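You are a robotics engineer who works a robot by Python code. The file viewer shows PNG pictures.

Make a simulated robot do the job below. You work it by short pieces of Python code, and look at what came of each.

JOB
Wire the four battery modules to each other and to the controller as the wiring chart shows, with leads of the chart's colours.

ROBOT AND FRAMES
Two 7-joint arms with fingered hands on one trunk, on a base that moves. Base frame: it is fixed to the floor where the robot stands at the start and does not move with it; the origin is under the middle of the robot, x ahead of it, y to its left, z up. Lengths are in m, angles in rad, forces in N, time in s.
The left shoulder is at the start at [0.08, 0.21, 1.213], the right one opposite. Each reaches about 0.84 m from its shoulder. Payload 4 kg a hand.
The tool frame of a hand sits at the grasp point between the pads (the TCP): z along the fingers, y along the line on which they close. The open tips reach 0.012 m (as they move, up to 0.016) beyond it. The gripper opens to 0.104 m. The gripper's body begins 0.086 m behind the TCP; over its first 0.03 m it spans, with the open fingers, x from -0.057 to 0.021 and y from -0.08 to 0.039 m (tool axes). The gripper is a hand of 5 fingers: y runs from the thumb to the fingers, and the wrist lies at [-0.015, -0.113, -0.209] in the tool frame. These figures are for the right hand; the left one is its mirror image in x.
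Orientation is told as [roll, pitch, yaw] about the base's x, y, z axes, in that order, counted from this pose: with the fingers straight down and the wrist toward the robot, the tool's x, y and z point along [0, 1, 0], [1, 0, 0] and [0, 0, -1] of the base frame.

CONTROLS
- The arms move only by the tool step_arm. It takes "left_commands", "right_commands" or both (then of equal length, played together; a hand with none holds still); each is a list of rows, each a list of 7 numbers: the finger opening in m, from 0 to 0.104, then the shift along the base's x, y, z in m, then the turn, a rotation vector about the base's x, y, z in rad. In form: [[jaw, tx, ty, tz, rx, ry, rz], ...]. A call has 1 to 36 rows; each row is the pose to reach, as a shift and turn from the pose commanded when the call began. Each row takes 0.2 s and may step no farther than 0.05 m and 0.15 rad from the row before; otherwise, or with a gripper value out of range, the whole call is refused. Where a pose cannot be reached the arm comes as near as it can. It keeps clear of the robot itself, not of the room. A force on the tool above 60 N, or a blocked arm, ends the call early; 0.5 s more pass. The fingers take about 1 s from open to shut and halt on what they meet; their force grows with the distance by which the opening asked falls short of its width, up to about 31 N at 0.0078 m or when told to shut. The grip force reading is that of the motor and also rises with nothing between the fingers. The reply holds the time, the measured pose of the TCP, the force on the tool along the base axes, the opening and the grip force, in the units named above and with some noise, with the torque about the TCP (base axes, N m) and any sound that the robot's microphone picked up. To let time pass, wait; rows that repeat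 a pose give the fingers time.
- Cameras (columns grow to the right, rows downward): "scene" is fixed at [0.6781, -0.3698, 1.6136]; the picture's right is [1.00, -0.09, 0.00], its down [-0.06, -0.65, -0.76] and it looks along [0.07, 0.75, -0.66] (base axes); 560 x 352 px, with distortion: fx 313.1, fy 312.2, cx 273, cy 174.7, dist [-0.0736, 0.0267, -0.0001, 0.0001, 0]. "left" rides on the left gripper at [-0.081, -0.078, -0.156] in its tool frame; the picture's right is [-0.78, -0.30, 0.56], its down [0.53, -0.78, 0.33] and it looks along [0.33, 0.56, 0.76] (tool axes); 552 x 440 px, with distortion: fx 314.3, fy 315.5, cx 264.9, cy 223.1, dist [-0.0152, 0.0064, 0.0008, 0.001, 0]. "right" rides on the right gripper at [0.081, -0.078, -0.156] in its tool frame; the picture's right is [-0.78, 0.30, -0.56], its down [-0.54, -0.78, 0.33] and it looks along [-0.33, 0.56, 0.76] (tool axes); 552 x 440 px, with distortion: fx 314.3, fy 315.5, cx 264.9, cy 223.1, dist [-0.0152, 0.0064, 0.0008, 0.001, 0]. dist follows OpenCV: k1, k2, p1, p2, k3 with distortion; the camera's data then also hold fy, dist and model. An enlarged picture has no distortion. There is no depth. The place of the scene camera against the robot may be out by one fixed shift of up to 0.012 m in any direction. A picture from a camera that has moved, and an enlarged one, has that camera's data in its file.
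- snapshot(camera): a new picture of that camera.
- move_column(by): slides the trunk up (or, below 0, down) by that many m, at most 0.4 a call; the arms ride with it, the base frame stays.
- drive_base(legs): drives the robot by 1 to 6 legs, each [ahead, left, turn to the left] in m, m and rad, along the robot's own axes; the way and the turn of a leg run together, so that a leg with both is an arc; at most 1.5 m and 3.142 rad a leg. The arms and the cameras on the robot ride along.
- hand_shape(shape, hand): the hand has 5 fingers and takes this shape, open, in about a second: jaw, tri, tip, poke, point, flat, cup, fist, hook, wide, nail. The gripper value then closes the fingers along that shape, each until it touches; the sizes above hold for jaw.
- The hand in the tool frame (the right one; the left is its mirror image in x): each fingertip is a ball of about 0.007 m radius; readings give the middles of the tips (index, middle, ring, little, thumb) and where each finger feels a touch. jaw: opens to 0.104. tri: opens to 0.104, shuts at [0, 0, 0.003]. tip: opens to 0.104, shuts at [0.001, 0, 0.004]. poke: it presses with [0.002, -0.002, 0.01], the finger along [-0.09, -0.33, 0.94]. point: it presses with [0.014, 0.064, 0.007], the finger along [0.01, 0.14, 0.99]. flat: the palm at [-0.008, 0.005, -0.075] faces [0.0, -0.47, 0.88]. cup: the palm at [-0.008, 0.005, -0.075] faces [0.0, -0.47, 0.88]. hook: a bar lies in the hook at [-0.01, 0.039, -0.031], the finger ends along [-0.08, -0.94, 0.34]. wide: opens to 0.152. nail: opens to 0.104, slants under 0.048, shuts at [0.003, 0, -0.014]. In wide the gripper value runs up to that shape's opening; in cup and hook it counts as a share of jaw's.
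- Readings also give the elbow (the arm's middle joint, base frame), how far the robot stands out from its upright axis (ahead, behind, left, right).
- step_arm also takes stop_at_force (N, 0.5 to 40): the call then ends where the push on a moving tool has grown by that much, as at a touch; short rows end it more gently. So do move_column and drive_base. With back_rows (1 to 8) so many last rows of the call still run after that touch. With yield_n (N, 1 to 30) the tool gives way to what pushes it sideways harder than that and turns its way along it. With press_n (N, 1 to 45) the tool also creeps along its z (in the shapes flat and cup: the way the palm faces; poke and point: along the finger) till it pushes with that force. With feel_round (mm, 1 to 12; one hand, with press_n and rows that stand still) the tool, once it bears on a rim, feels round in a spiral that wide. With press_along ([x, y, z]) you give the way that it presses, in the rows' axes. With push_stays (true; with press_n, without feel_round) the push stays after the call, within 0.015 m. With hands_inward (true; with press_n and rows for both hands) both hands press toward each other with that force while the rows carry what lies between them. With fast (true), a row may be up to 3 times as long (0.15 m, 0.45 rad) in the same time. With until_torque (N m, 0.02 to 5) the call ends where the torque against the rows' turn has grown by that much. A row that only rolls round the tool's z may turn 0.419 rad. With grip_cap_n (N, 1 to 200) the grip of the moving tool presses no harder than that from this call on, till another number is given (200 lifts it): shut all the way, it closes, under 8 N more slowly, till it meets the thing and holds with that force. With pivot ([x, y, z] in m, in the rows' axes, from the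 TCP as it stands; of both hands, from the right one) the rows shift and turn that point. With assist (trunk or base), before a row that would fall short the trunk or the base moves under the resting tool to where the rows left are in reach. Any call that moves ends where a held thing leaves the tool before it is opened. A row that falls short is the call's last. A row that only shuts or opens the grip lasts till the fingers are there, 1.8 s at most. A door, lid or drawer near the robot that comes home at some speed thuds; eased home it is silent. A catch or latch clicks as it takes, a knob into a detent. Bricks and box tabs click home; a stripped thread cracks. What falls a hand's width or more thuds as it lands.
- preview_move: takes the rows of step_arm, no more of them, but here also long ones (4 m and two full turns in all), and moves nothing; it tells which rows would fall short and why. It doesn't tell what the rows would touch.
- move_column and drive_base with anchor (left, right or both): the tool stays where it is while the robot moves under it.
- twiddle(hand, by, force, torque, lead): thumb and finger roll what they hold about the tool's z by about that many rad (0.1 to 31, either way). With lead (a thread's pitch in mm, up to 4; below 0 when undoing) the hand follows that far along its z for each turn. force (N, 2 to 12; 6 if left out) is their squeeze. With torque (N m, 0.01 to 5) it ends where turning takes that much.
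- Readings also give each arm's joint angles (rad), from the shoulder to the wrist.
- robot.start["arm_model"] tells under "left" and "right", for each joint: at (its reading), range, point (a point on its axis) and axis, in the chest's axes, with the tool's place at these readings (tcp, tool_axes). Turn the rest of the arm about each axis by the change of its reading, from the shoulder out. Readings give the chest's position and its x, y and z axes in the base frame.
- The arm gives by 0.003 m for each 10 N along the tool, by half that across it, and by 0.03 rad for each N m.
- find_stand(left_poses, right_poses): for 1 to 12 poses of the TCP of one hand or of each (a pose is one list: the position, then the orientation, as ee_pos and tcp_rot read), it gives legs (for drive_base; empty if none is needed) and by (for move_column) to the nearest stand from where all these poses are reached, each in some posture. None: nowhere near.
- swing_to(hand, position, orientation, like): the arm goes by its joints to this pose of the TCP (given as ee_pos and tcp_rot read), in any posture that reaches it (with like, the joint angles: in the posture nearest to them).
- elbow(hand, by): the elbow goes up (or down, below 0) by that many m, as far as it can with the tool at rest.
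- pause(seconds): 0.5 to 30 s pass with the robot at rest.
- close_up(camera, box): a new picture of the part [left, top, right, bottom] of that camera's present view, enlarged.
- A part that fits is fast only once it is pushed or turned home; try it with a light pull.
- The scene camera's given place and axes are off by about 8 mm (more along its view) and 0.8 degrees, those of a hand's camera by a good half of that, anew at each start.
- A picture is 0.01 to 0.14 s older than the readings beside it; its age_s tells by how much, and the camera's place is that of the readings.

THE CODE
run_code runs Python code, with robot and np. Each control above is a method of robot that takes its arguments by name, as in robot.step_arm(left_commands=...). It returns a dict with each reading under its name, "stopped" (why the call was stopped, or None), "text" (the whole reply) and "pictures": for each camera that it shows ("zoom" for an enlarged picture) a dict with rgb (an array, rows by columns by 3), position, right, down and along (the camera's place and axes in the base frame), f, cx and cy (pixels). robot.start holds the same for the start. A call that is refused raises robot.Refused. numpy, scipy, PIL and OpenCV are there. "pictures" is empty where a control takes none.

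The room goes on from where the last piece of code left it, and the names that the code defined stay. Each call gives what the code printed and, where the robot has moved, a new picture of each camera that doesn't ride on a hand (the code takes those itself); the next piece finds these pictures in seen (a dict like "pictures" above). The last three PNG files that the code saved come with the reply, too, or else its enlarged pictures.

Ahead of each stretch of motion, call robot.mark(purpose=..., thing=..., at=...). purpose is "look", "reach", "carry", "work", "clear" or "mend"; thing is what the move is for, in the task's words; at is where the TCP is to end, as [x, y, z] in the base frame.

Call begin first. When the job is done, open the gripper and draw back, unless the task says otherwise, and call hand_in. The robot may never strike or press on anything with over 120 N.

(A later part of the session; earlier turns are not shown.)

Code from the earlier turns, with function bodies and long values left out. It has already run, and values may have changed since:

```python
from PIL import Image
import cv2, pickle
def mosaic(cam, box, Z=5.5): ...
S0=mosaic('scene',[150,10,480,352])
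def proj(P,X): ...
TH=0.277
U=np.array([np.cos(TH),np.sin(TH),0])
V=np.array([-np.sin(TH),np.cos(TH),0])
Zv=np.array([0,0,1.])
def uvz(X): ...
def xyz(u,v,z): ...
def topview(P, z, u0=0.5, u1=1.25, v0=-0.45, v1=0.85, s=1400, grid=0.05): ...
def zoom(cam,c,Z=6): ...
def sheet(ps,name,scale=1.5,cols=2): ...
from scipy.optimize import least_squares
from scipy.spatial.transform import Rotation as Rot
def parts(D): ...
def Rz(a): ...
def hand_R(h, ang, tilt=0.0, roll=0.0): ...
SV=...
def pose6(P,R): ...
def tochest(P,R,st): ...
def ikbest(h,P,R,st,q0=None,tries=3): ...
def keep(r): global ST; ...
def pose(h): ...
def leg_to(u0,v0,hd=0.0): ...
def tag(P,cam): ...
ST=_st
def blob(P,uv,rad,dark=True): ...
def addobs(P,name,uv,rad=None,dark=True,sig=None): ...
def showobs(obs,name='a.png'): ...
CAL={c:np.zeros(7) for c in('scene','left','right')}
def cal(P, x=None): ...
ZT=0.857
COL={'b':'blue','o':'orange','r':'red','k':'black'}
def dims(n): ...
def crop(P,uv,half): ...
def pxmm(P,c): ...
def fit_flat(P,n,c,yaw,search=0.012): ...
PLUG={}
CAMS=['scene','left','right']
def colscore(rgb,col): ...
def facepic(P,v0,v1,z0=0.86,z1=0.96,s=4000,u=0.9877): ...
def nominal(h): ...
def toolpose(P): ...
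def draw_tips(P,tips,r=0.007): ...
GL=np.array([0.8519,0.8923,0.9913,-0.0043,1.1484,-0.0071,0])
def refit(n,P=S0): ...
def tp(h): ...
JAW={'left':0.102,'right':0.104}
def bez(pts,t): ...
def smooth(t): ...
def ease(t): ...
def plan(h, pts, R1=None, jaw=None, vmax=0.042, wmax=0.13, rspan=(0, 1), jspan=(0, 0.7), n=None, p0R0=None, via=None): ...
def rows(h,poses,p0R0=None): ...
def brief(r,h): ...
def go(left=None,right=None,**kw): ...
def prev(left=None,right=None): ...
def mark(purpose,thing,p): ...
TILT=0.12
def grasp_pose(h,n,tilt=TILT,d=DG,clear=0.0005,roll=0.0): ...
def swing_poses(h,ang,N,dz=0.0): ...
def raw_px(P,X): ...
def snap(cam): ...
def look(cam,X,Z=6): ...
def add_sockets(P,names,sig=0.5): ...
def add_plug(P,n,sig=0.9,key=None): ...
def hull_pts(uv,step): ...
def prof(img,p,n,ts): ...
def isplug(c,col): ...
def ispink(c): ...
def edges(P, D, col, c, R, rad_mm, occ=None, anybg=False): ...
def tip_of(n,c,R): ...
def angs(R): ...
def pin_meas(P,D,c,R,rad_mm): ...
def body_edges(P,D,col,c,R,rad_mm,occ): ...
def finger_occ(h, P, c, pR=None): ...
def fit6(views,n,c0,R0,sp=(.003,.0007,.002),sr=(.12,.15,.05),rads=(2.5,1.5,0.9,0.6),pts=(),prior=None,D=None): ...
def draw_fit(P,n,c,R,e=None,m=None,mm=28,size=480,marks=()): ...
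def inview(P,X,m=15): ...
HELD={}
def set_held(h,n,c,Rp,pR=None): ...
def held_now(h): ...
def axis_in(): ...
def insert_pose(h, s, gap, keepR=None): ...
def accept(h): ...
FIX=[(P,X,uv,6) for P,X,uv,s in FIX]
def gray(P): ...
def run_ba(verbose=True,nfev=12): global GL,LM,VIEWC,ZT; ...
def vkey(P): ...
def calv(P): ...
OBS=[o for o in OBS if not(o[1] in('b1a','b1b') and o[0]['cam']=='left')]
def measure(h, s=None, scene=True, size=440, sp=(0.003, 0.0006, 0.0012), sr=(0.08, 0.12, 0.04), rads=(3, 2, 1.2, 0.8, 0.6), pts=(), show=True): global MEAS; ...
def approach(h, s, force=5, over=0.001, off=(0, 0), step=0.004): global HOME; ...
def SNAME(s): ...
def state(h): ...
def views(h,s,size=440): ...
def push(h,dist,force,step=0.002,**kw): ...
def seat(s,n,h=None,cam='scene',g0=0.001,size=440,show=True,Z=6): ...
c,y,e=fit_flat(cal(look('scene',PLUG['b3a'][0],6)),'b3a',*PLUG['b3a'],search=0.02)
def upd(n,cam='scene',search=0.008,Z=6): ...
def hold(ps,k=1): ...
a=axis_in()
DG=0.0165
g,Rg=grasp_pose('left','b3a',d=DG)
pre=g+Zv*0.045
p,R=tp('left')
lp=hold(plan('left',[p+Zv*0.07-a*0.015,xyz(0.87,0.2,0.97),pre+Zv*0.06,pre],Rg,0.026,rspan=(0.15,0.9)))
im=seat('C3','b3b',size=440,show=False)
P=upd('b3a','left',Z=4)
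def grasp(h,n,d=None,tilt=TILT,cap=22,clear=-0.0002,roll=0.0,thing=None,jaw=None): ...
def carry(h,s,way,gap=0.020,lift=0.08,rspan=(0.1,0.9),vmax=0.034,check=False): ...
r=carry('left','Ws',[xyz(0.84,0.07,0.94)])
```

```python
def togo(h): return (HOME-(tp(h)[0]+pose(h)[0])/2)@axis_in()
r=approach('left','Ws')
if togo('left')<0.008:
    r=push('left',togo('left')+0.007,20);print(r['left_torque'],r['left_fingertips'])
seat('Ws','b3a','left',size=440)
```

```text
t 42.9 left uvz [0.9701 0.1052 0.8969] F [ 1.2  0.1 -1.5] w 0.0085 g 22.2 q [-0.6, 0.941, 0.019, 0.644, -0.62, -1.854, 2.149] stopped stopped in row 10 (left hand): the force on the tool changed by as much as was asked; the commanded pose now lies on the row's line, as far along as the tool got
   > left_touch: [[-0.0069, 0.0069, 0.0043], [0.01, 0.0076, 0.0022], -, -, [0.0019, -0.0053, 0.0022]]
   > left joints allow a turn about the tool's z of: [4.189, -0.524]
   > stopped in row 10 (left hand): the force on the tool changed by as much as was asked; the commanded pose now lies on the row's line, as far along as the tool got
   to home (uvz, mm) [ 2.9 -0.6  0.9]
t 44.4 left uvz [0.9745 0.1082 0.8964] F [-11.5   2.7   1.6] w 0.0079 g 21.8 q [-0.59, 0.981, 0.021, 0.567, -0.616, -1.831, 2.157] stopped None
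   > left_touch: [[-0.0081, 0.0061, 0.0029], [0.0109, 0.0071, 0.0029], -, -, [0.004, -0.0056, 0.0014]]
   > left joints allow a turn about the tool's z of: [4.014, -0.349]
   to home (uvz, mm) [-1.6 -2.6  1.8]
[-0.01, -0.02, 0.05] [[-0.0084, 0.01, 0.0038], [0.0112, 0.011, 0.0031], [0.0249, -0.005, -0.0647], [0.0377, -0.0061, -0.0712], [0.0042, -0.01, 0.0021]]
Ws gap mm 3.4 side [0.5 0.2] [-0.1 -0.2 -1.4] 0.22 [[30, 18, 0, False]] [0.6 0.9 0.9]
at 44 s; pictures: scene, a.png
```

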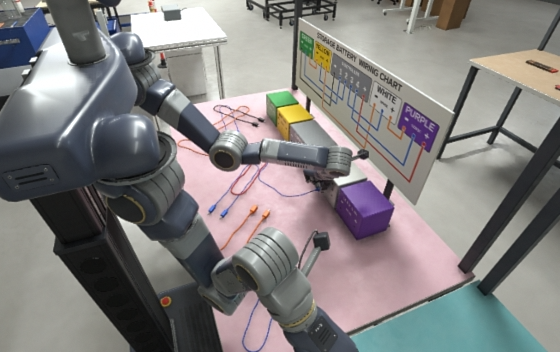

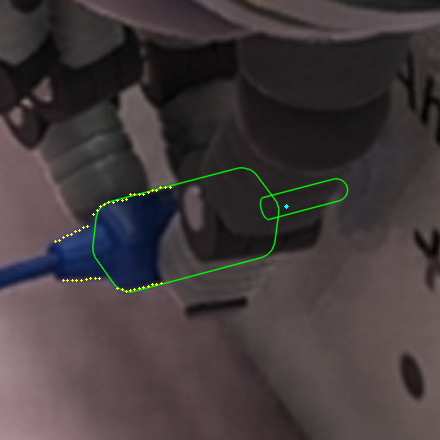

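```python
r=push('left',0.006,15);print(r['left_torque'],r['left_fingertips'])
seat('Ws','b3a','left',size=400)
```

```text
t 45.5 left uvz [0.9774 0.1055 0.8951] F [-18.7   1.7   2. ] w 0.0089 g 22.0 q [-0.586, 1.005, 0.023, 0.518, -0.614, -1.815, 2.169] stopped None
   > left_touch: [[-0.0082, 0.0074, 0.0029], [0.0105, 0.0083, 0.0033], -, -, [0.003, -0.0051, 0.0018]]
   > left joints allow a turn about the tool's z of: [4.014, -0.349]
   > heard: snap
   to home (uvz, mm) [-4.5 -1.3  2.2]
[0.14, -0.06, 0.2] [[-0.0073, 0.0106, 0.0036], [0.0098, 0.0119, 0.003], [0.0249, -0.005, -0.0647], [0.0377, -0.0061, -0.0712], [0.003, -0.0094, 0.0022]]
Ws gap mm -0.1 side [0.3 0.4] [ 0.4 -0.1 -0. ] 0.25 [[32, 18, 0, False]] [0.6 0.8 0.9]
at 45 s; pictures: scene, a.png
```

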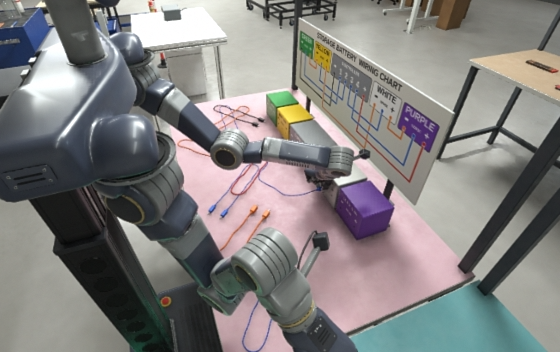

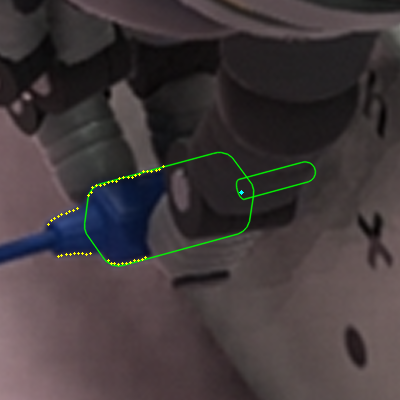

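```python
Pz=zoom('scene',(140,290),3);Pz['cam']='scene';Pz=cal(Pz)
x,y,th=ST['robot x, y, heading'];Rb=Rz(th);im=Pz['rgb'].copy()
for xr in (-0.05,0,0.05,0.10):
    a,b=proj(Pz,np.array([x,y,0])+Rb@[xr,-0.09,0.4]),proj(Pz,np.array([x,y,0])+Rb@[xr,-0.09,1.0]);cv2.line(im,tuple(a.astype(int).tolist()),tuple(b.astype(int).tolist()),(0,255,0),1);cv2.putText(im,str(xr),tuple(((a+b)/2).astype(int).tolist()),0,0.4,(255,255,0),1)
sheet([im],'a.png',1,1)
def chk(h,st,items):
    q=None
    for n,(X,ang) in items.items():
        q,e=ikbest(h,X,hand_R(h,ang,TILT),st);print('  ',n,q.round(2),round(e,4))
def pk(n): return (PLUG[n][0]+Zv*0.006,PLUG[n][1]-TH)
def sk(s): return (LM[s]+Zv*0.006+U*0.0,0.0)
for st in ((0.42,0.33,0,1.273),(0.42,0.38,0,1.273)):
    print(st);chk('right',st,{'o3b':pk('o3b'),'o3a':pk('o3a'),'b4b':pk('b4b'),'ra':pk('ra'),'rb':pk('rb'),'P+':sk('P+'),'C4':sk('C4')})
    chk('left',st,{'C1':sk('C1'),'C-':sk('C-'),'o2a':pk('o2a'),'o1a':pk('o1a')})
```

```text
(0.42, 0.33, 0, 1.273)
   o3b [ 0.07 -0.35 -0.17  2.09 -0.52 -1.28  1.  ] 0.0
   o3a [ 0.02 -0.45 -0.3   2.13 -0.66 -1.31  1.16] 0.0
   b4b [ 0.43 -0.06  0.32  1.88  0.15 -1.18 -0.02] 0.0
   ra [-0.86  0.6  -0.1   1.09 -0.6  -1.69  1.72] 0.0
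   rb [-0.74  0.58 -0.1   1.13 -0.59 -1.62  1.62] 0.0
   P+ [ 0.02  0.68  0.28  1.1  -0.77 -1.47  1.31] 0.0
   C4 [-0.62  0.87  0.33  0.79 -0.9  -1.76  1.91] 0.0
   C1 [-0.68  1.    0.32  0.55 -0.88 -1.75  2.08] 0.0
   C- [-0.66  0.91  0.37  0.74 -0.93 -1.75  1.95] 0.0
   o2a [-0.32 -0.17 -0.61  1.95 -0.76 -1.69  1.54] 0.0
   o1a [-1.01 -0.71  1.4   1.75  1.36 -1.58 -1.35] 0.0
(0.42, 0.38, 0, 1.273)
   o3b [ 0.17 -0.35 -0.03  2.09 -0.36 -1.19  0.78] 0.0
   o3a [ 0.11 -0.48 -0.13  2.16 -0.49 -1.19  0.95] 0.0
   b4b [ 0.52  0.07  0.4   1.76  0.21 -1.22 -0.19] 0.0
   ra [-0.76  0.47 -0.11  1.28 -0.61 -1.69  1.63] 0.0
   rb [-0.64  0.46 -0.12  1.29 -0.59 -1.62  1.52] 0.0
   P+ [ 0.13  0.72  0.28  1.04 -0.75 -1.39  1.23] 0.0
   C4 [-0.56  0.79  0.35  0.93 -0.91 -1.74  1.8 ] 0.0
   C1 [-0.67  1.19  0.15  0.18 -0.72 -1.69  2.28] 0.0
   C- [-0.68  1.02  0.3   0.51 -0.87 -1.75  2.11] 0.0
   o2a [-0.61  0.02 -0.51  1.82 -0.67 -1.85  1.69] 0.0
   o1a [-0.92 -0.64  1.25  1.87  1.25 -1.56 -1.25] 0.0
at 45 s; pictures: a.png
```

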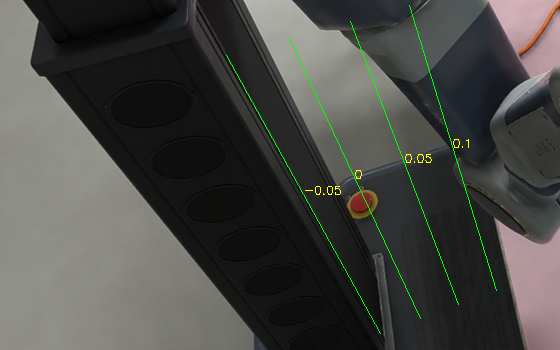

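```python
def release(h,back=0.010,jaw=0.022,thing='plug'):
    p,R=tp(h);a=axis_in();mark('clear',thing,p-a*0.02+Zv*0.04)
    r=go(**{h:[(0.0,p-a*back*0.6,R),(0.008,p-a*back,R),(jaw,p-a*back,R)]});print(r[h+'_fingertips']);HELD.pop(h,None);return r
r=release('left',thing='blue lead, plug in white sense')
p,R=tp('left');a=axis_in();park=xyz(0.85,0.53,1.01)
lp=plan('left',[p+Zv*0.09-a*0.02,xyz(0.88,0.25,1.02),park],hand_R('left',np.radians(-60),TILT),0.029,rspan=(0.15,1));mark('clear','blue lead, plug in white sense',park)
r=go(lp)
im=seat('Ws','b3a',size=400,show=False)
leg=leg_to(0.43,0.32);print(leg)
mark('reach','orange lead for white plus and purple minus',tp('right')[0]+xyz(0.017,0.245,0))
r=keep(robot.hand_shape(shape='tri',hand='right'));JAW['right']=0.102
r=keep(robot.drive_base(legs=[leg]));print(r['robot x, y, heading'],uvz(np.r_[r['robot x, y, heading'][:2],0]),r['stopped'])
r=keep(robot.pause(seconds=0.5))
R2=mosaic('right',[0,0,552,440],Z=2);R2['cam']='right'
sheet([im,cv2.resize(R2['rgb'],None,fx=0.5,fy=0.5,interpolation=cv2.INTER_AREA)],'a.png',1,2)
```

```text
t 47.1 left uvz [0.9757 0.1066 0.8963] F [-2.8 -1.4  0.4] w 0.0233 g 0.2 q [-0.593, 0.97, 0.019, 0.59, -0.618, -1.833, 2.157] stopped None
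   > left_touch: [[-0.0169, 0.0298, -0.0089], -, -, -, -]
   > left joints allow a turn about the tool's z of: [4.189, -0.349]
[[-0.0089, 0.0214, 0.0039], [0.0087, 0.0183, 0.003], [0.0247, -0.0066, -0.0571], [0.037, -0.0092, -0.0636], [0.0007, -0.0192, 0.003]]
t 51.3 left uvz [0.8496 0.5289 1.0099] F [ 1.2 -0.6  0.7] w 0.0268 g 0.1 q [0.15, 0.599, 0.752, 1.848, -0.059, -1.726, -0.396] stopped None
   > left joints allow a turn about the tool's z of: [3.316, -3.491]
Ws gap mm 0.0 side [-0.2 -0. ] [ 0.4 -0.1 -0. ] 0.18 [[84, 18, 0, False]] [0.3 0.6 0.7]
[0.017201397190745458, 0.24386174444074538, -0.0030000000000000027]
[0.3247, 0.4265, 0.274] [0.429  0.3214 0.    ] None
at 55 s; pictures: scene, a.png
```

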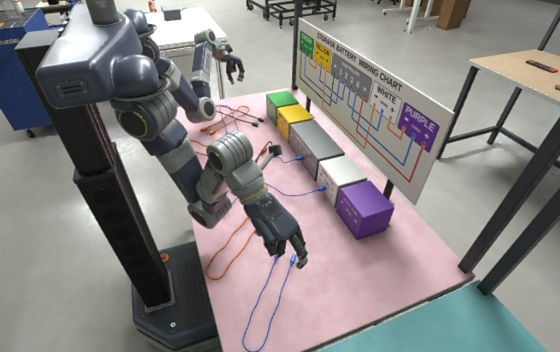

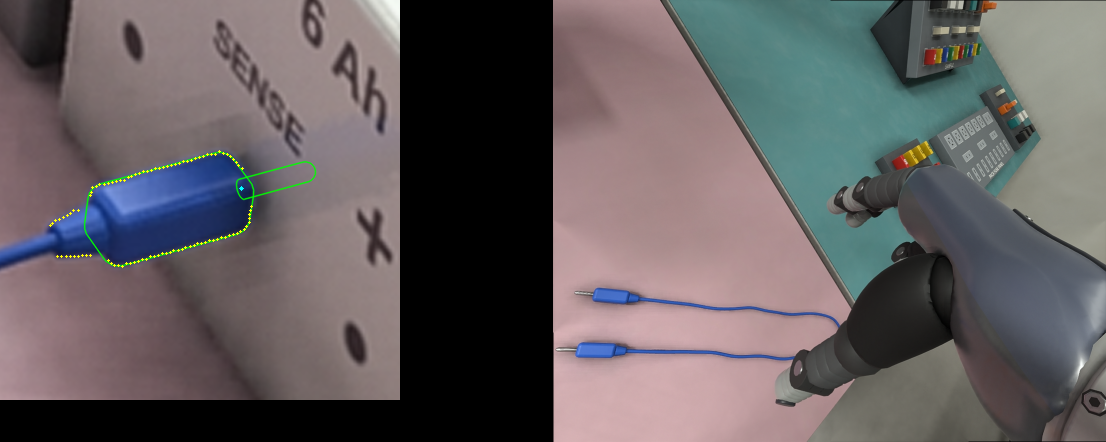

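```python
for n in ('b4a','b4b'):
    PLUG[n]=(LM[n].copy(),PLUG[n][1]);P=look('right',LM[n],4);add_plug(P,n,1.5)
run_ba(2)
def top(name='top.png',box=(190,95,375,300),u0=0.53,u1=1.02,v0=-0.30,v1=0.88,s=1000,Z=3.5):
    global SM
    SM=mosaic('scene',list(box),Z);SM['cam']='scene'
    im=topview(cal(SM),ZT+0.005,u0,u1,v0,v1,s,0.1)
    for n in SV: cv2.putText(im,n,(int((v1-LM[n]@V)*s)-10,int((u1-0.988)*s)),0,0.4,(0,255,255),1)
    Image.fromarray(im).save(name)
top(box=(175,95,375,352))
```

```text
b4a [-0.1388  1.8531  0.    ] -0.4 0.04
b4b [-0.0885  1.7191  0.    ] -0.4 0.09
scene [ 7.7   3.07 -0.72 -1.03 -5.28 -5.92 -0.01] sd [1.6 0.8 1.2 0.5 1.6 1.3 0.5]
left [ 2.67  0.64 -2.81 -0.05  9.5  -3.55 -0.01] sd [0.4 0.5 0.9 1.4 1.  1.5 0.5]
right [-3.81 -0.27 -1.71 -3.95  3.05 -1.35 -0.  ] sd [1.  1.  0.9 2.2 1.8 1.8 0.5]
globals [ 0.8515  0.8916  0.9893 -0.0055] sd [0.68 0.7  0.62 1.91]
left [-0.6 -0.2  0.1  0.5 -0.6 -0.2]
left [ 0.4  0.2  0.4 -1.  -0.3 -1.1]
right [-0.4  0.2 -0.7 -0.2 -0.1  0. ]
left [-0.4 -0.2  0.   0.1  0.7  0.6]
left [ 0.9 -0.2 -0.4  0.1  0.2  0.1]
left [-0.1 -0.2 -0.1  0.4  0.1  0.3]
right [ 0.2 -0.2  0.6  0.2  0.1 -0.1]
fix [ 0.1  1.  -0.1 -0.1]
at 55 s; pictures: top.png
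```

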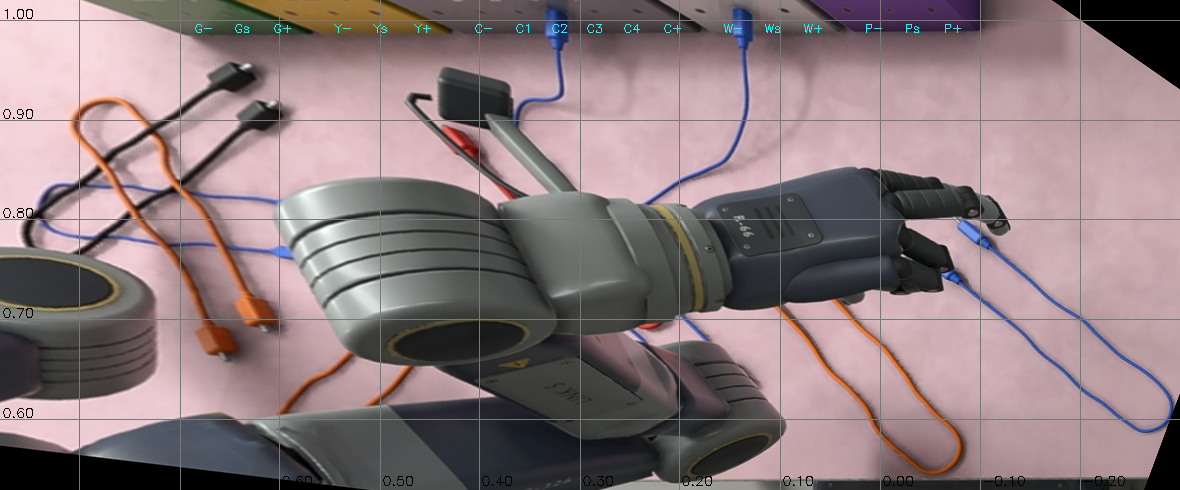

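```python
def replug(n):
    # place from the start picture with the newest calibration
    c,y=PLUG[n];c=(LM[n] if n in LM else c).copy();c[2]=ZT+dims(n)['H']/2;c,y,e=fit_flat(cal(S0),n,c,y,0.004);PLUG[n]=(c,y)
def reach(h,n,way,thing,jaw=None,tilt=TILT,roll=0.0,up=0.045,rspan=(0.1,0.9),check=False,show=True,extra=None):
    g,Rg=grasp_pose(h,n,tilt,DG,0,roll);pre=g+Zv*up
    ps=hold(plan(h,list(way)+[pre+Zv*0.06,pre],Rg,jaw or dims(n)['W']+0.014,rspan=rspan),2)
    txt=robot.preview_move(**{h+'_commands':rows(h,ps)})['text']
    if check or not txt.startswith('every row'):
        print(len(ps),txt);print(np.array([uvz(a[1]) for a in ps]).round(3).tolist());return None
    mark('reach',thing,pre);r=go(**{h:ps})
    P=upd(n,h,Z=3.5);global PRE;PRE=P
    im=draw_fit(P,n,PLUG[n][0],Rz(PLUG[n][1]),size=440,mm=45)
    if show: sheet([im]+([extra()] if extra else []),'a.png',1,2)
    return r
for n in ('o3a','o3b','b4a','b4b','ra','rb','o2a','o2b','b2a','b2b','b1a','b1b','o1a','o1b'): replug(n)
r=reach('right','o3b',[xyz(0.75,-0.02,1.02)],'orange lead, plug for purple minus')
zt2=look('right',tp('right')[0]);print(r['right_fingertips'])
sheet([draw_fit(PRE,'o3b',PLUG['o3b'][0],Rz(PLUG['o3b'][1]),size=443,mm=45),draw_tips(zt2,[r['right_fingertips'][i] for i in (0,1,4)])],'a.png',1,2)
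```

```text
t 57.8 right uvz [0.7671 0.087  0.91  ] F [-0.5 -0.7 -0.1] w 0.0279 g 0.1 q [-0.024, -0.347, -0.152, 2.246, -0.525, -1.438, 0.983] stopped None
   > right joints allow a turn about the tool's z of: [0.524, -1.92]
o3b right [0.7693 0.0896 0.859 ] 40.7 shift [-1.1 -0.5] err 0.04
[[0.0077, 0.0202, 0.0042], [-0.0094, 0.0214, 0.0051], [-0.0253, -0.0071, -0.0551], [-0.037, -0.0076, -0.0622], [-0.0005, -0.0232, 0.003]]
at 58 s; pictures: scene, a.png
```

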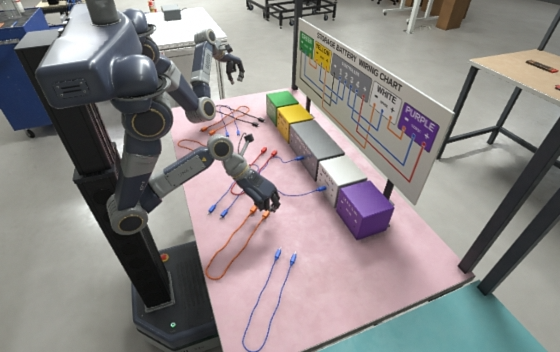

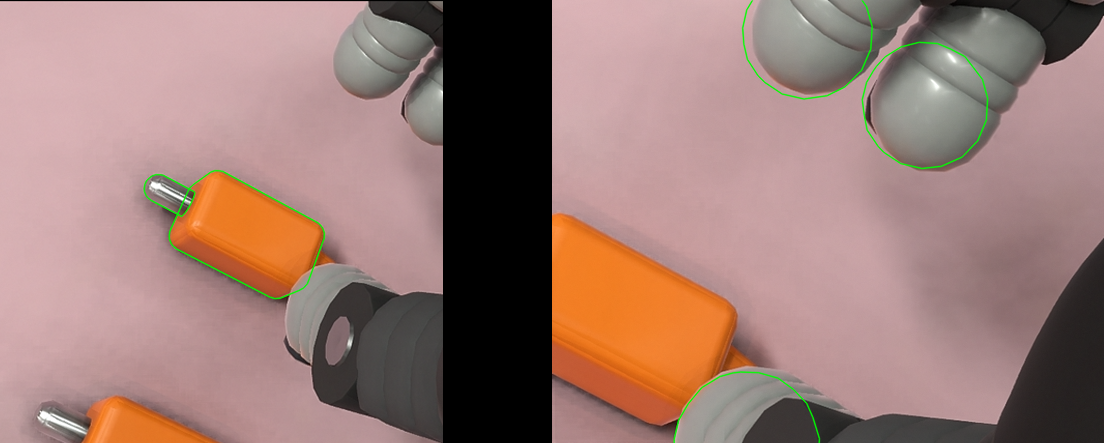

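```python
p,R=toolpose(zt2)
FIX+=[(zt2,p+R@[0.0082,0.0208,0.0043],np.array([260.,35.]),7),(zt2,p+R@[-0.009,0.0212,0.0046],np.array([378.,110.]),7)]
OBS.append((PRE['raw'],'o3b',proj(PRE,PLUG['o3b'][0]),2.0))
run_ba(0);print({c:(CAL[c]*1e3).round(1) for c in CAMS},GL[:4])
upd('o3b','right',Z=3.5)
DG=0.0175
r=grasp('right','o3b',clear=0.0002,thing='orange lead, plug for purple minus')
r=carry('right','P-',[xyz(0.83,0.03,0.94)],lift=0.07)
```

```text
{'scene': array([ 8.5,  3.1, -0.4, -1.1, -6. , -6.5, -0. ]), 'left': array([ 2.7,  0.5, -2.5, -0.6,  9.2, -4.3, -0. ]), 'right': array([-4.4, -0.8, -1.5, -3.6,  2.7, -2.2,  0. ])} [ 0.8514  0.8915  0.9895 -0.0064]
o3b right [0.7702 0.0898 0.8589] 40.7 shift [0.8 0.2] err 0.04
t 61.2 right uvz [0.7691 0.0878 0.864 ] F [1.  0.6 1.2] w 0.009 g 22.5 q [-0.019, -0.398, -0.147, 2.117, -0.552, -1.288, 1.077] stopped None
   > right_touch: [[0.0086, 0.0084, 0.0039], [-0.0096, 0.0081, 0.0037], -, -, [0.0002, -0.0068, 0.0032]]
   > right joints allow a turn about the tool's z of: [0.873, -3.142]
held [ 0.0029 -0.0003  0.0051]
t 63.6 right uvz [0.9429 0.0061 0.8956] F [-0.2 -0.9 -0.3] w 0.009 g 21.6 q [0.044, 0.445, -0.091, 1.424, -0.621, -1.735, 1.499] stopped None
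   > right_touch: [[0.0086, 0.008, 0.0034], [-0.0103, 0.0081, 0.0034], -, -, [0.0002, -0.0064, 0.0034]]
   > right joints allow a turn about the tool's z of: [1.92, -4.712]
in hand [ 0.0026 -0.0002  0.0062] moved [-0.2 -0.1 -1.1] angles [0.3 0.7 0.1] dp [ 2.3 -0.6 -0.8] d0 [-0.5  0.7 -0.6] rms 0.24 sd [0.6 0.7 0.9] [[71, 7, 2, True], [19, 9, 0, False]]
tip - socket (uvz, mm) [-17.5  -0.4  -2.2]
at 64 s; pictures: scene, a.png
```

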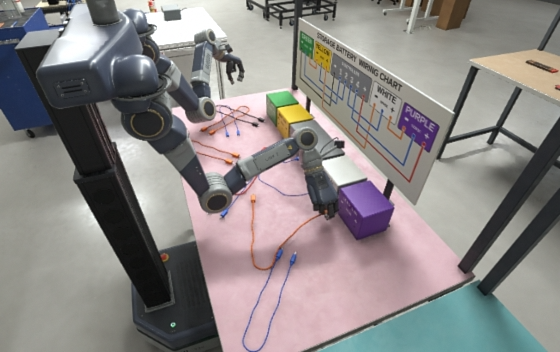

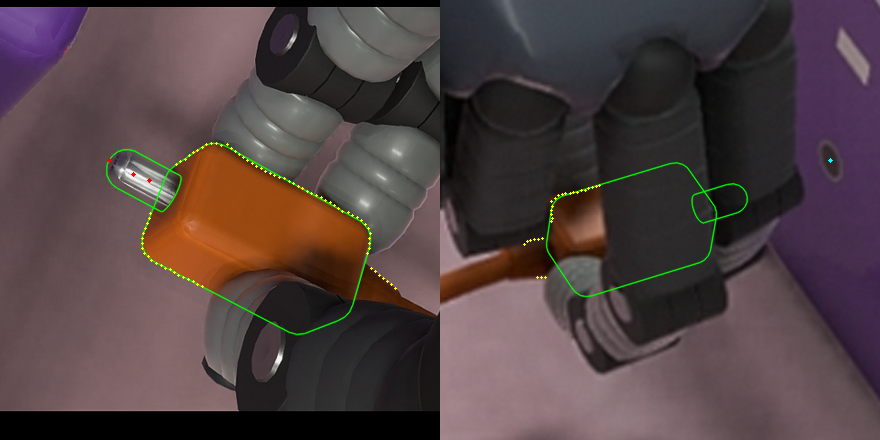

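```python
r=approach('right','P-',off=(0,-0.0003));print(r['right_torque'])
seat('P-','o3b','right',size=440,g0=max(0,togo('right')))
```

```text
t 66.0 right uvz [0.9683 0.0048 0.897 ] F [-0.3 -1.7 -1.1] w 0.009 g 22.1 q [0.037, 0.538, -0.084, 1.304, -0.613, -1.723, 1.51] stopped stopped in row 8 (right hand): the force on the tool changed by as much as was asked; the commanded pose now lies on the row's line, as far along as the tool got
   > right_touch: [[0.0076, 0.0077, 0.0037], [-0.0095, 0.0073, 0.0038], -, -, [-0.0005, -0.0084, 0.0029]]
   > right joints allow a turn about the tool's z of: [1.745, -4.538]
   > stopped in row 8 (right hand): the force on the tool changed by as much as was asked; the commanded pose now lies on the row's line, as far along as the tool got
   to home (uvz, mm) [2.  1.1 1.4]
[-0.02, 0.04, -0.03]
P- gap mm -0.4 side [-0.1 -0. ] [ 0.9  0.4 -1.4] 0.35 [[19, 8, 0, False]] [0.6 0.6 0.7]
at 66 s; pictures: scene, a.png
```

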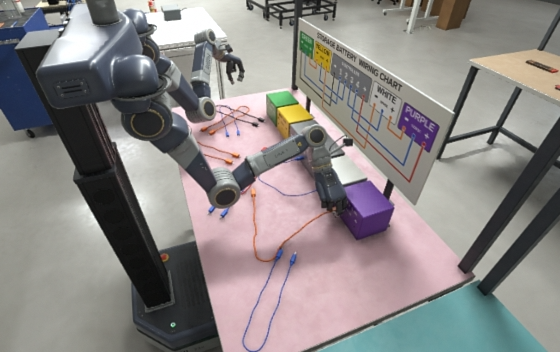

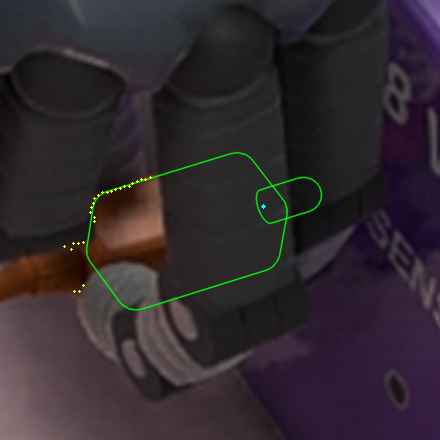

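```python
r=push('right',0.011,20);print(r['right_torque'],r['right_fingertips'])
seat('P-','o3b','right',size=400,g0=0)
```

```text
t 67.7 right uvz [0.9743 0.0065 0.8982] F [-11.2  -0.6   0.1] w 0.0097 g 22.0 q [0.033, 0.569, -0.082, 1.253, -0.611, -1.716, 1.518] stopped None
   > right_touch: [[0.0073, 0.0069, 0.002], [-0.0094, 0.0083, 0.0035], -, -, [-0.0023, -0.0073, 0.0025]]
   > right joints allow a turn about the tool's z of: [1.571, -4.363]
   > heard: snap
   to home (uvz, mm) [-4.1  0.3  1.1]
[-0.03, 0.02, -0.01] [[0.0073, 0.0112, 0.0027], [-0.0095, 0.0118, 0.0029], [-0.0253, -0.004, -0.0666], [-0.0369, -0.006, -0.0708], [-0.0024, -0.013, 0.0032]]
P- gap mm -1.7 side [-0.8 -0.3] [ 0.4 -0.   0.5] 0.28 [[15, 11, 0, False]] [2.4 0.7 0.9]
at 68 s; pictures: scene, a.png
```

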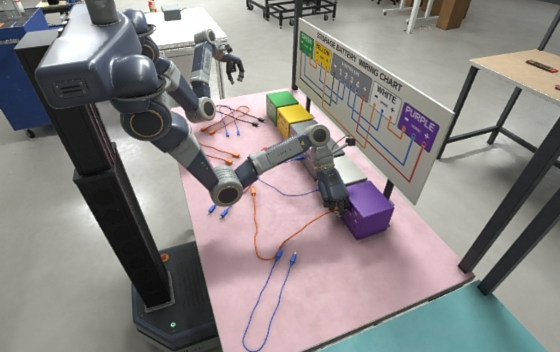

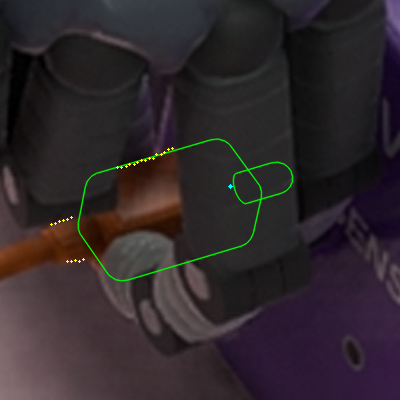

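```python
def localtop(u,v,half=0.13,s=2600,cam='scene',Z=4,name='a.png'):
    P=cal(look(cam,xyz(u,v,ZT),Z));im=topview(P,ZT+0.007,u-half,u+half,v-half*1.5,v+half*1.5,s,0.05);Image.fromarray(im).save(name);return P
P=localtop(0.74,0.05,0.16,1900,Z=3.3)
```

```text
at 68 s; pictures: a.png
```

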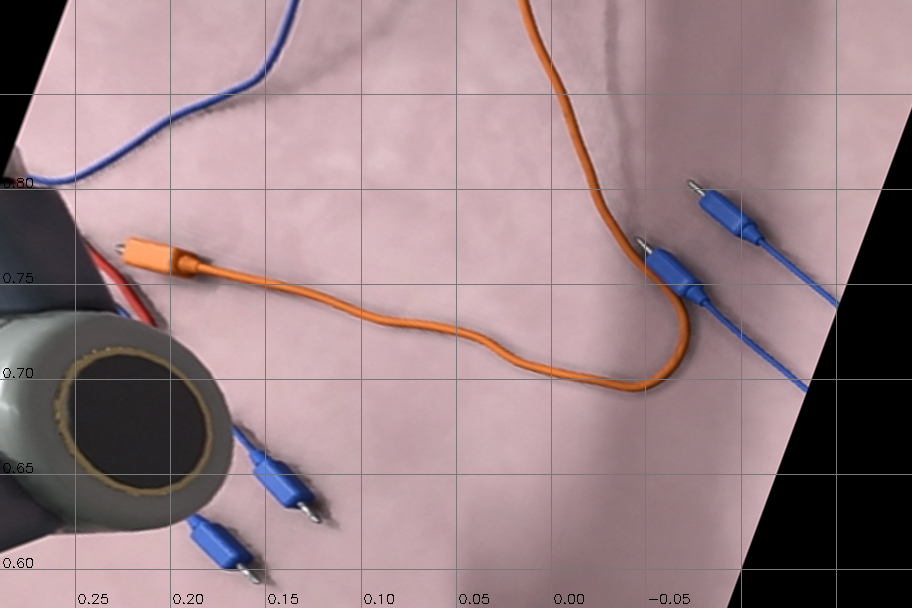

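```python
PLUG['o3a']=(xyz(0.763,0.208,ZT+0.0075),TH+np.radians(80));upd('o3a',search=0.01)
r=release('right',thing='orange lead, plug in purple minus')
p,R=tp('right');a=axis_in()
r=reach('right','o3a',[p+Zv*0.07-a*0.015,xyz(0.86,0.08,0.97)],'orange lead, plug for white plus',jaw=0.026,extra=lambda:seat('P-','o3b',show=False))
```

```text
o3a scene [0.7641 0.2045 0.8589] 76.8 shift [ 1.1 -3.5] err 0.08
t 69.4 right uvz [0.9686 0.0061 0.8977] F [ 0.5 -0.3  0.4] w 0.0205 g 0.2 q [0.033, 0.541, -0.084, 1.3, -0.613, -1.723, 1.51] stopped None
   > right joints allow a turn about the tool's z of: [1.745, -4.363]
[[0.009, 0.0171, 0.0035], [-0.0086, 0.0176, 0.0035], [-0.0248, -0.0062, -0.058], [-0.0364, -0.0075, -0.064], [-0.001, -0.0193, 0.003]]
t 73.6 right uvz [0.7641 0.2024 0.9091] F [0.  0.  0.4] w 0.0244 g 0.1 q [-0.129, -0.38, -0.293, 2.251, -0.387, -1.281, 0.632] stopped None
   > right joints allow a turn about the tool's z of: [0.698, -1.92]
o3a right [0.766  0.2077 0.8589] 77.0 shift [1.9 3.2] err 0.12
P- gap mm -0.2 side [0.5 0.1] [-0.  -0.7  0.1] 0.21 [[96, 10, 0, False]] [0.4 0.6 0.7]
at 74 s; pictures: scene, a.png
```

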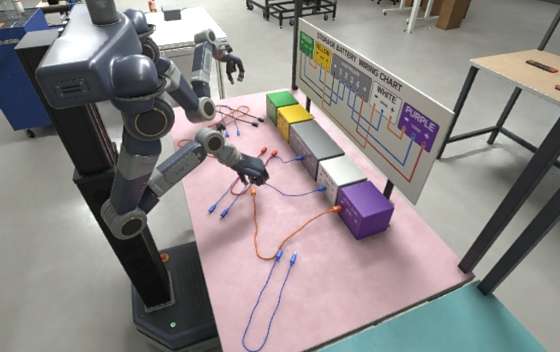

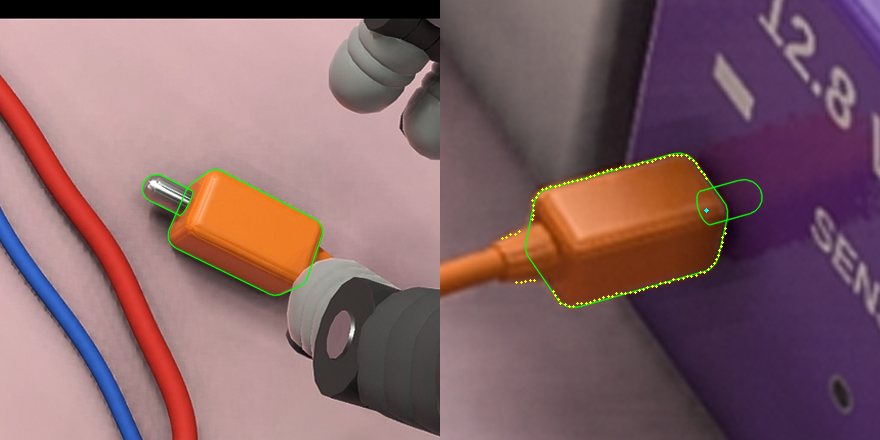

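```python
cR,yR=PLUG['o3a'];Ps=cal(look('scene',cR,6));c,y,e=fit_flat(Ps,'o3a',cR,yR,0.006);print('scene now',uvz(c),e,(uvz(cR-c)*1e3).round(1),'ee-cam',(uvz(pose('right')[0]-tp('right')[0])*1e3).round(1))
if e<0.2:
    OBS+=[(Ps['raw'],'o3a2',proj(Ps,c),1.0),(PRE['raw'],'o3a2',proj(PRE,cR),2.0)];run_ba(0);print({c:(CAL[c]*1e3).round(1) for c in CAMS},GL[:4])
upd('o3a','right',Z=3.5)
r=grasp('right','o3a',clear=0.0002,thing='orange lead, plug for white plus')
r=carry('right','W+',[xyz(0.84,0.13,0.95)],lift=0.07)
```

```text
scene now [0.7644 0.2053 0.8589] 0.08935960445340728 [1.6 2.3 0. ] ee-cam [-0.1  0.5 -1.7]
{'scene': array([ 7.8,  2.9, -0.3, -1.1, -5.3, -5.8, -0. ]), 'left': array([ 2.6,  0.7, -2.5,  0. ,  9.6, -3.5, -0. ]), 'right': array([-4.3, -0.7, -1.7, -4.3,  2.9, -1.5,  0. ])} [ 0.8513  0.8915  0.9895 -0.0055]
o3a right [0.7658 0.2075 0.8588] 77.0 shift [-0.3 -0.1] err 0.13
t 76.4 right uvz [0.7645 0.2033 0.8649] F [0.9 0.3 1. ] w 0.0084 g 22.3 q [-0.127, -0.426, -0.269, 2.124, -0.391, -1.117, 0.665] stopped None
   > right_touch: [[0.0075, 0.0055, 0.0045], [-0.0085, 0.0068, 0.0026], -, -, [0.0, -0.0084, 0.0031]]
   > right joints allow a turn about the tool's z of: [1.047, -2.094]
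held [ 0.0029 -0.0003  0.0051]
t 80.5 right uvz [0.9413 0.0665 0.896 ] F [0.3 0.4 0.7] w 0.0082 g 21.8 q [-0.023, 0.471, -0.216, 1.4, -0.583, -1.847, 1.648] stopped None
   > right_touch: [[0.0089, 0.0054, 0.0038], [-0.0089, 0.0078, 0.0027], -, -, [0.0003, -0.0086, 0.0028]]
   > right joints allow a turn about the tool's z of: [1.92, -4.887]
in hand [ 0.002  -0.0013  0.0064] moved [-0.7  1.  -1.4] angles [ 1.3 -3.5 -0.2] dp [ 2.9 -0.3 -0.9] d0 [ 0.5  0.5 -1. ] rms 0.28 sd [0.6 0.6 0.7] [[71, 8, 2, True], [18, 11, 1, False]]
tip - socket (uvz, mm) [-18.8   1.6  -4. ]
at 81 s; pictures: scene, a.png
```

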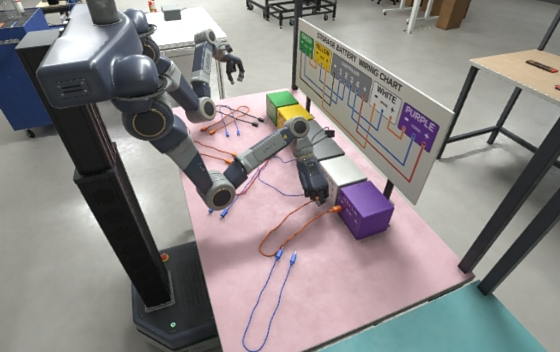

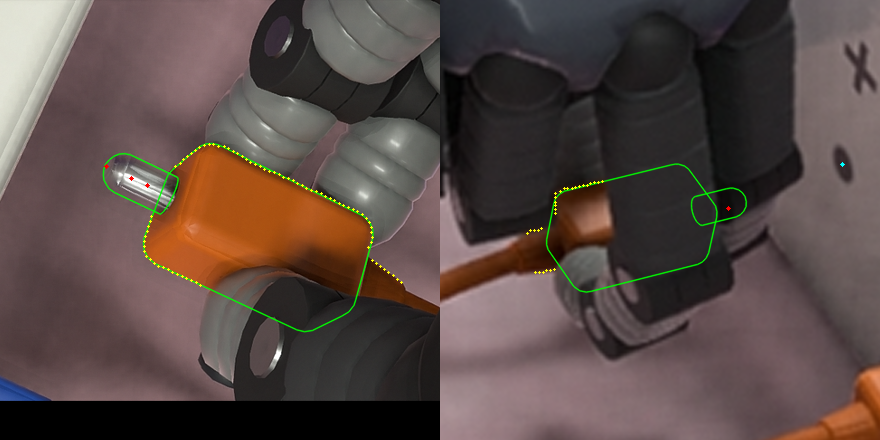

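```python
def measure(h,s=None,scene=True,size=440,sp=(.003,.0006,.0010),sr=(.08,.06,.04),rads=(3,2,1.2,0.8,0.6),pts=(),show=True):
    H=HELD[h];n=H['n'];D=dims(n);col=COL[n[0]];p,R=tp(h);c0,R0=p+R@H['c'],R@H['R'];ctr=c0+R0[:,0]*0.008;pp=parts(D)
    d0=(pose(h)[0]-p)/2 if np.linalg.norm(pose(h)[0]-p)<0.005 else np.zeros(3)
    cp=c0-R[:,1]*(H['c'][1]+0.0003)*0.7
    Pl=cal(look(h,ctr,5));vs=[(Pl,finger_occ(h,Pl,c0,(p,R)),0)]
    if scene: Ps=cal(look('scene',ctr,6));vs.append((Ps,finger_occ(h,Ps,c0,(p+d0,R)),1))
    x=np.r_[np.zeros(6),d0];un=lambda x:(c0+R0@x[:3],R0@Rot.from_rotvec(x[3:6]).as_matrix())
    for rad in rads:
        c,Rp=un(x);E=[]
        for P,occ,w in vs:
            e=body_edges(P,D,col,c+w*x[6:],Rp,rad,occ);m=pin_meas(P,D,c+w*x[6:],Rp,max(rad,1.2))
            if w and h=='right':
                ax=np.diff(proj(P,np.array([c,c+Rp[:,0]*0.01])),axis=0)[0];ax/=np.linalg.norm(ax)
                e=[(q[np.abs(nn@ax)<0.4],nn[np.abs(nn@ax)<0.4]) if len(q) else (q,nn) for q,nn in e];m=([],None)
            E.append((P,e,m,pxmm(P,c),w))
        def f(x):
            c_,Rp=un(x);res=[R0.T@(c_-cp)/sp,x[3:6]/sr,(x[6:]-d0)/0.0008]
            for P,e,(mid,tq),k,w in E:
                c=c_+w*x[6:]
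                for (q,nn),pi in zip(e,(0,1)):
                    if len(q): res.append(((proj(P,pp[pi]@Rp.T+c)@nn.T).max(0)-(q*nn).sum(1))/((0.5*k+0.7)*(1+0.5*pi)))
                a,b=proj(P,np.array([c,c+Rp[:,0]*0.02]));nn=np.array([a[1]-b[1],b[0]-a[0]]);nn/=np.linalg.norm(nn)
                for q,_ in mid: res.append([(q-a)@nn/(0.25*k+0.35)])
                if tq: res.append([((proj(P,pp[2]@Rp.T+c)@tq[1]).max()-tq[0]@tq[1])/(0.3*k+0.8)])
            for i,uv,sg in pts: res.append((proj(vs[i][0],c_+vs[i][2]*x[6:]+Rp[:,0]*(D['L']/2+D['pl']-D['pr']))-uv)/sg)
            return np.concatenate(res)
        so=least_squares(f,x,loss='soft_l1',f_scale=0.8,x_scale=[.001]*3+[.03]*3+[.001]*3,max_nfev=15);x=so.x
    c,Rp=un(x);t_=tip_of(n,c+x[6:],Rp);C=np.linalg.inv(so.jac.T@so.jac);L=D['L']/2+D['pl']
    J=np.c_[np.eye(3),np.array([[0,0,0],[0,0,L],[0,-L,0]]),R0.T]
    print('in hand',R.T@(c-p),'moved',(x[:3]*1e3).round(1),'angles',angs(Rp),'dp',(uvz(x[6:])*1e3).round(1),'d0',(uvz(d0)*1e3).round(1),'rms',round(float(np.sqrt(np.mean(so.fun[9:]**2))),2),'sd',(np.sqrt(np.diag(J@C@J.T))*1e3).round(1),[[len(q) for q,_ in e]+[len(m[0]),m[1] is not None] for P,e,m,k,w in E])
    if s: print('tip - socket (uvz, mm)',(uvz(t_-LM[s])*1e3).round(1))
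    global MEAS;MEAS=dict(c=c,R=Rp,vs=vs,pR=(p,R),dp=x[6:],tip=t_,h=h)
    if show: sheet([draw_fit(P,n,c+w*x[6:],Rp,e,m,mm=30 if not w else 40,size=size,marks=[LM[s]] if s else ()) for P,e,m,k,w in E],'a.png',1,2)
measure('right','W+',scene=False,show=False);measure('right','W+')
```

```text
in hand [ 0.0021 -0.0013  0.0063] moved [-0.7  1.  -1.3] angles [ 2.3 -1.2 -0.6] dp [ 0.5  0.5 -1. ] d0 [ 0.5  0.5 -1. ] rms 0.19 sd [0.9 1.1 1.8] [[70, 7, 2, True]]
tip - socket (uvz, mm) [-21.1   2.9  -3. ]
in hand [ 0.002  -0.0013  0.0064] moved [-0.8  1.  -1.4] angles [ 1.9 -2.1  0.2] dp [ 0.7  0.4 -1. ] d0 [ 0.5  0.5 -1. ] rms 0.19 sd [0.8 0.6 0.7] [[70, 8, 2, True], [16, 11, 0, False]]
tip - socket (uvz, mm) [-20.9   2.5  -3.5]
at 81 s; pictures: a.png
```

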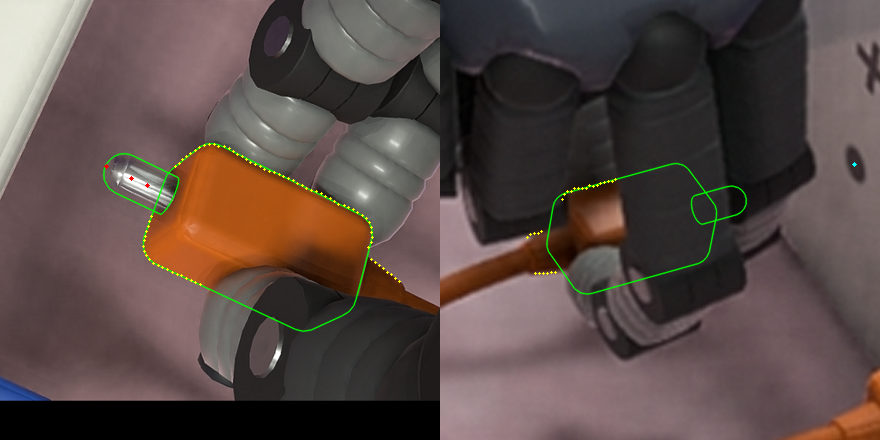

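```python
def plug_in(h,s,off=(0,0),extra=None):
    r=approach(h,s,off=off);n=HELD[h]['n'];D=dims(n);t=togo(h)
    if t<D['pl']-0.0045:
        r=push(h,t+(extra or (0.012 if n[0]=='b' else 0.009)),22);print('SNAP' if 'snap' in r['text'] else 'no snap')
    else: print('pin not in')
    return r
r=plug_in('right','W+',off=(0.0003,-0.0003))
for n in ('b4a','b4b'): upd(n,search=0.02)
P=localtop(0.76,0.0,0.14,1700,Z=3.3)
```

```text
t 82.7 right uvz [0.9665 0.0633 0.8958] F [ 0.9  0.  -1.7] w 0.0084 g 22.0 q [-0.031, 0.536, -0.199, 1.306, -0.574, -1.806, 1.7] stopped stopped in row 8 (right hand): the force on the tool changed by as much as was asked; the commanded pose now lies on the row's line, as far along as the tool got
   > right_touch: [[0.0088, 0.0056, 0.0038], [-0.009, 0.0068, 0.0033], -, -, [0.0, -0.0092, 0.0026]]
   > right joints allow a turn about the tool's z of: [1.745, -4.712]
   > stopped in row 8 (right hand): the force on the tool changed by as much as was asked; the commanded pose now lies on the row's line, as far along as the tool got
   to home (uvz, mm) [4.6 0.7 2.4]
t 84.6 right uvz [0.9754 0.0624 0.8969] F [-13.4   1.1   1.2] w 0.008 g 22.2 q [-0.035, 0.571, -0.192, 1.25, -0.569, -1.794, 1.705] stopped None
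   > right_touch: [[0.0082, 0.0056, 0.0041], [-0.0099, 0.0072, 0.0025], -, -, [-0.0016, -0.0083, 0.0024]]
   > right joints allow a turn about the tool's z of: [1.571, -4.712]
   > heard: snap
   to home (uvz, mm) [-3.3  1.8  2.2]
SNAP
b4a scene [ 0.7565 -0.0636  0.8573] 46.5 shift [ 4.4 -0.7] err 0.07
b4b scene [ 0.7875 -0.092   0.8573] 50.2 shift [0.3 0.5] err 0.05
at 85 s; pictures: scene, a.png
```

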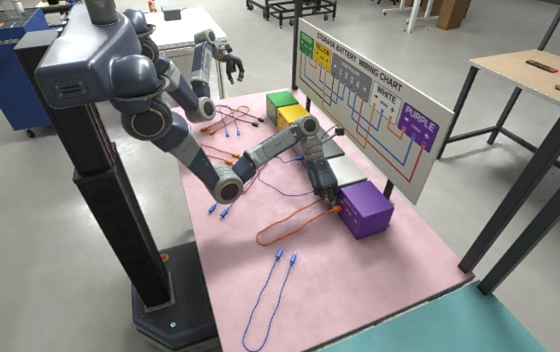

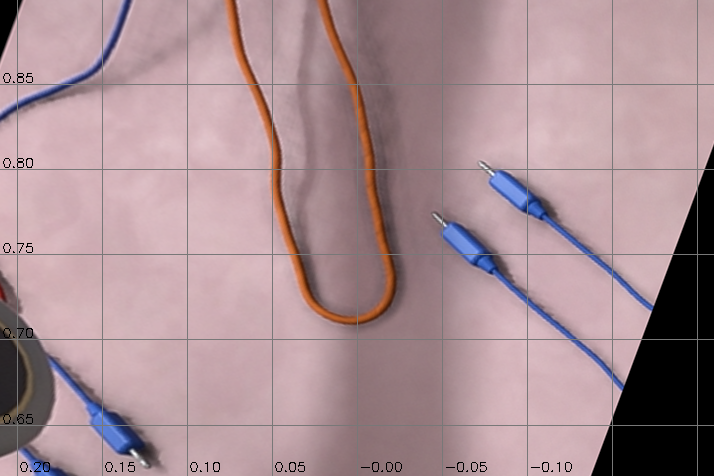

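```python
r=release('right',thing='orange lead, plug in white plus')
p,R=tp('right');a=axis_in()
r=reach('right','b4b',[p+Zv*0.08-a*0.01,xyz(0.87,-0.02,0.98)],'blue lead, plug for purple sense',extra=lambda:seat('W+','o3a',show=False))
```

```text
t 86.3 right uvz [0.9709 0.0635 0.897 ] F [ 0.3 -0.3  0.5] w 0.023 g 0.0 q [-0.035, 0.543, -0.195, 1.297, -0.574, -1.799, 1.7] stopped None
   > right joints allow a turn about the tool's z of: [1.745, -4.712]
[[0.0096, 0.018, 0.004], [-0.009, 0.0183, 0.0045], [-0.0255, -0.0072, -0.0566], [-0.037, -0.0078, -0.0627], [-0.0004, -0.0199, 0.004]]
t 89.4 right uvz [ 0.7849 -0.0943  0.9105] F [ 0.4  0.8 -0.2] w 0.026 g 0.0 q [0.641, -0.051, 0.14, 2.039, 0.155, -1.347, -0.024] stopped None
   > right joints allow a turn about the tool's z of: [1.396, -3.84]
b4b right [ 0.7882 -0.0922  0.8573] 49.9 shift [ 0.6 -0.1] err 0.04
W+ gap mm 0.1 side [-0.5 -0.3] [ 0.5 -0.3  0. ] 0.32 [[96, 11, 0, False]] [0.4 0.6 0.7]
at 89 s; pictures: scene, a.png
```

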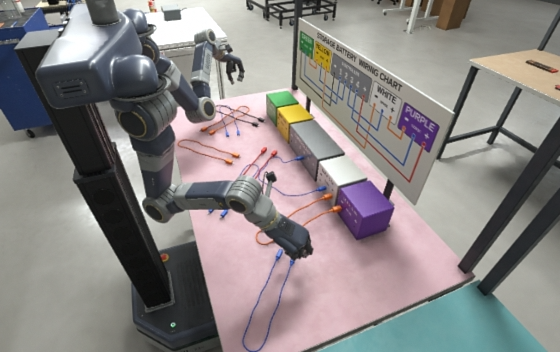

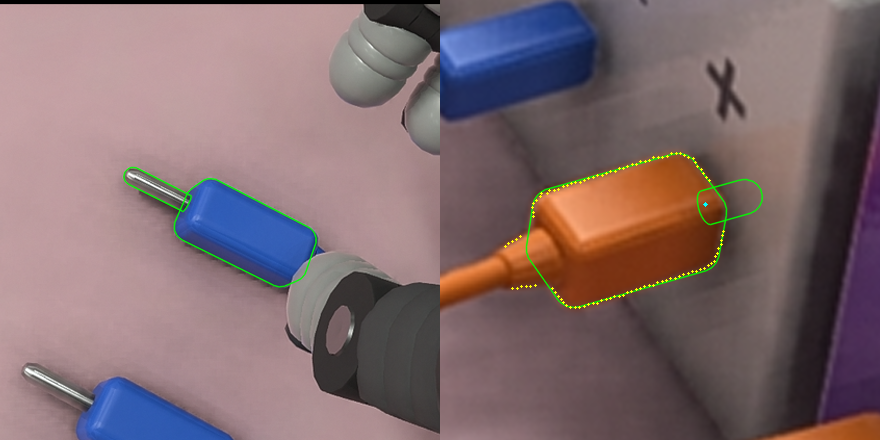

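```python
r=grasp('right','b4b',thing='blue lead, plug for purple sense')
r=carry('right','Ps',[xyz(0.83,-0.06,0.93)],lift=0.07)
```

```text
t 92.3 right uvz [ 0.786  -0.0949  0.8637] F [0.4 0.5 1.8] w 0.0089 g 22.1 q [0.632, -0.115, 0.138, 1.927, 0.166, -1.171, -0.042] stopped None
   > right_touch: [[0.0077, 0.0072, 0.0038], [-0.0096, 0.0069, 0.0022], -, -, [0.0001, -0.0047, 0.0016]]
   > right joints allow a turn about the tool's z of: [1.571, -3.665]
held [ 0.0029 -0.0003  0.0063]
t 95.0 right uvz [ 0.938  -0.0353  0.8977] F [ 0.4 -0.5 -0.4] w 0.0088 g 21.9 q [0.227, 0.445, -0.199, 1.443, -0.555, -1.7, 1.431] stopped None
   > right_touch: [[0.0079, 0.0075, 0.0029], [-0.0098, 0.0062, 0.0033], -, -, [0.0001, -0.0052, 0.0029]]
   > right joints allow a turn about the tool's z of: [2.094, -4.538]
in hand [ 0.0022 -0.      0.0063] moved [-0.7 -0.3 -0.2] angles [ 1.8  4.  -2.1] dp [ 1.4 -0.9 -1.1] d0 [ 0.5  1.2 -0.7] rms 0.47 sd [2.8 0.9 1.4] [[63, 7, 4, True], [12, 9, 0, False]]
tip - socket (uvz, mm) [-19.5  -1.6   1.1]
at 95 s; pictures: scene, a.png
```

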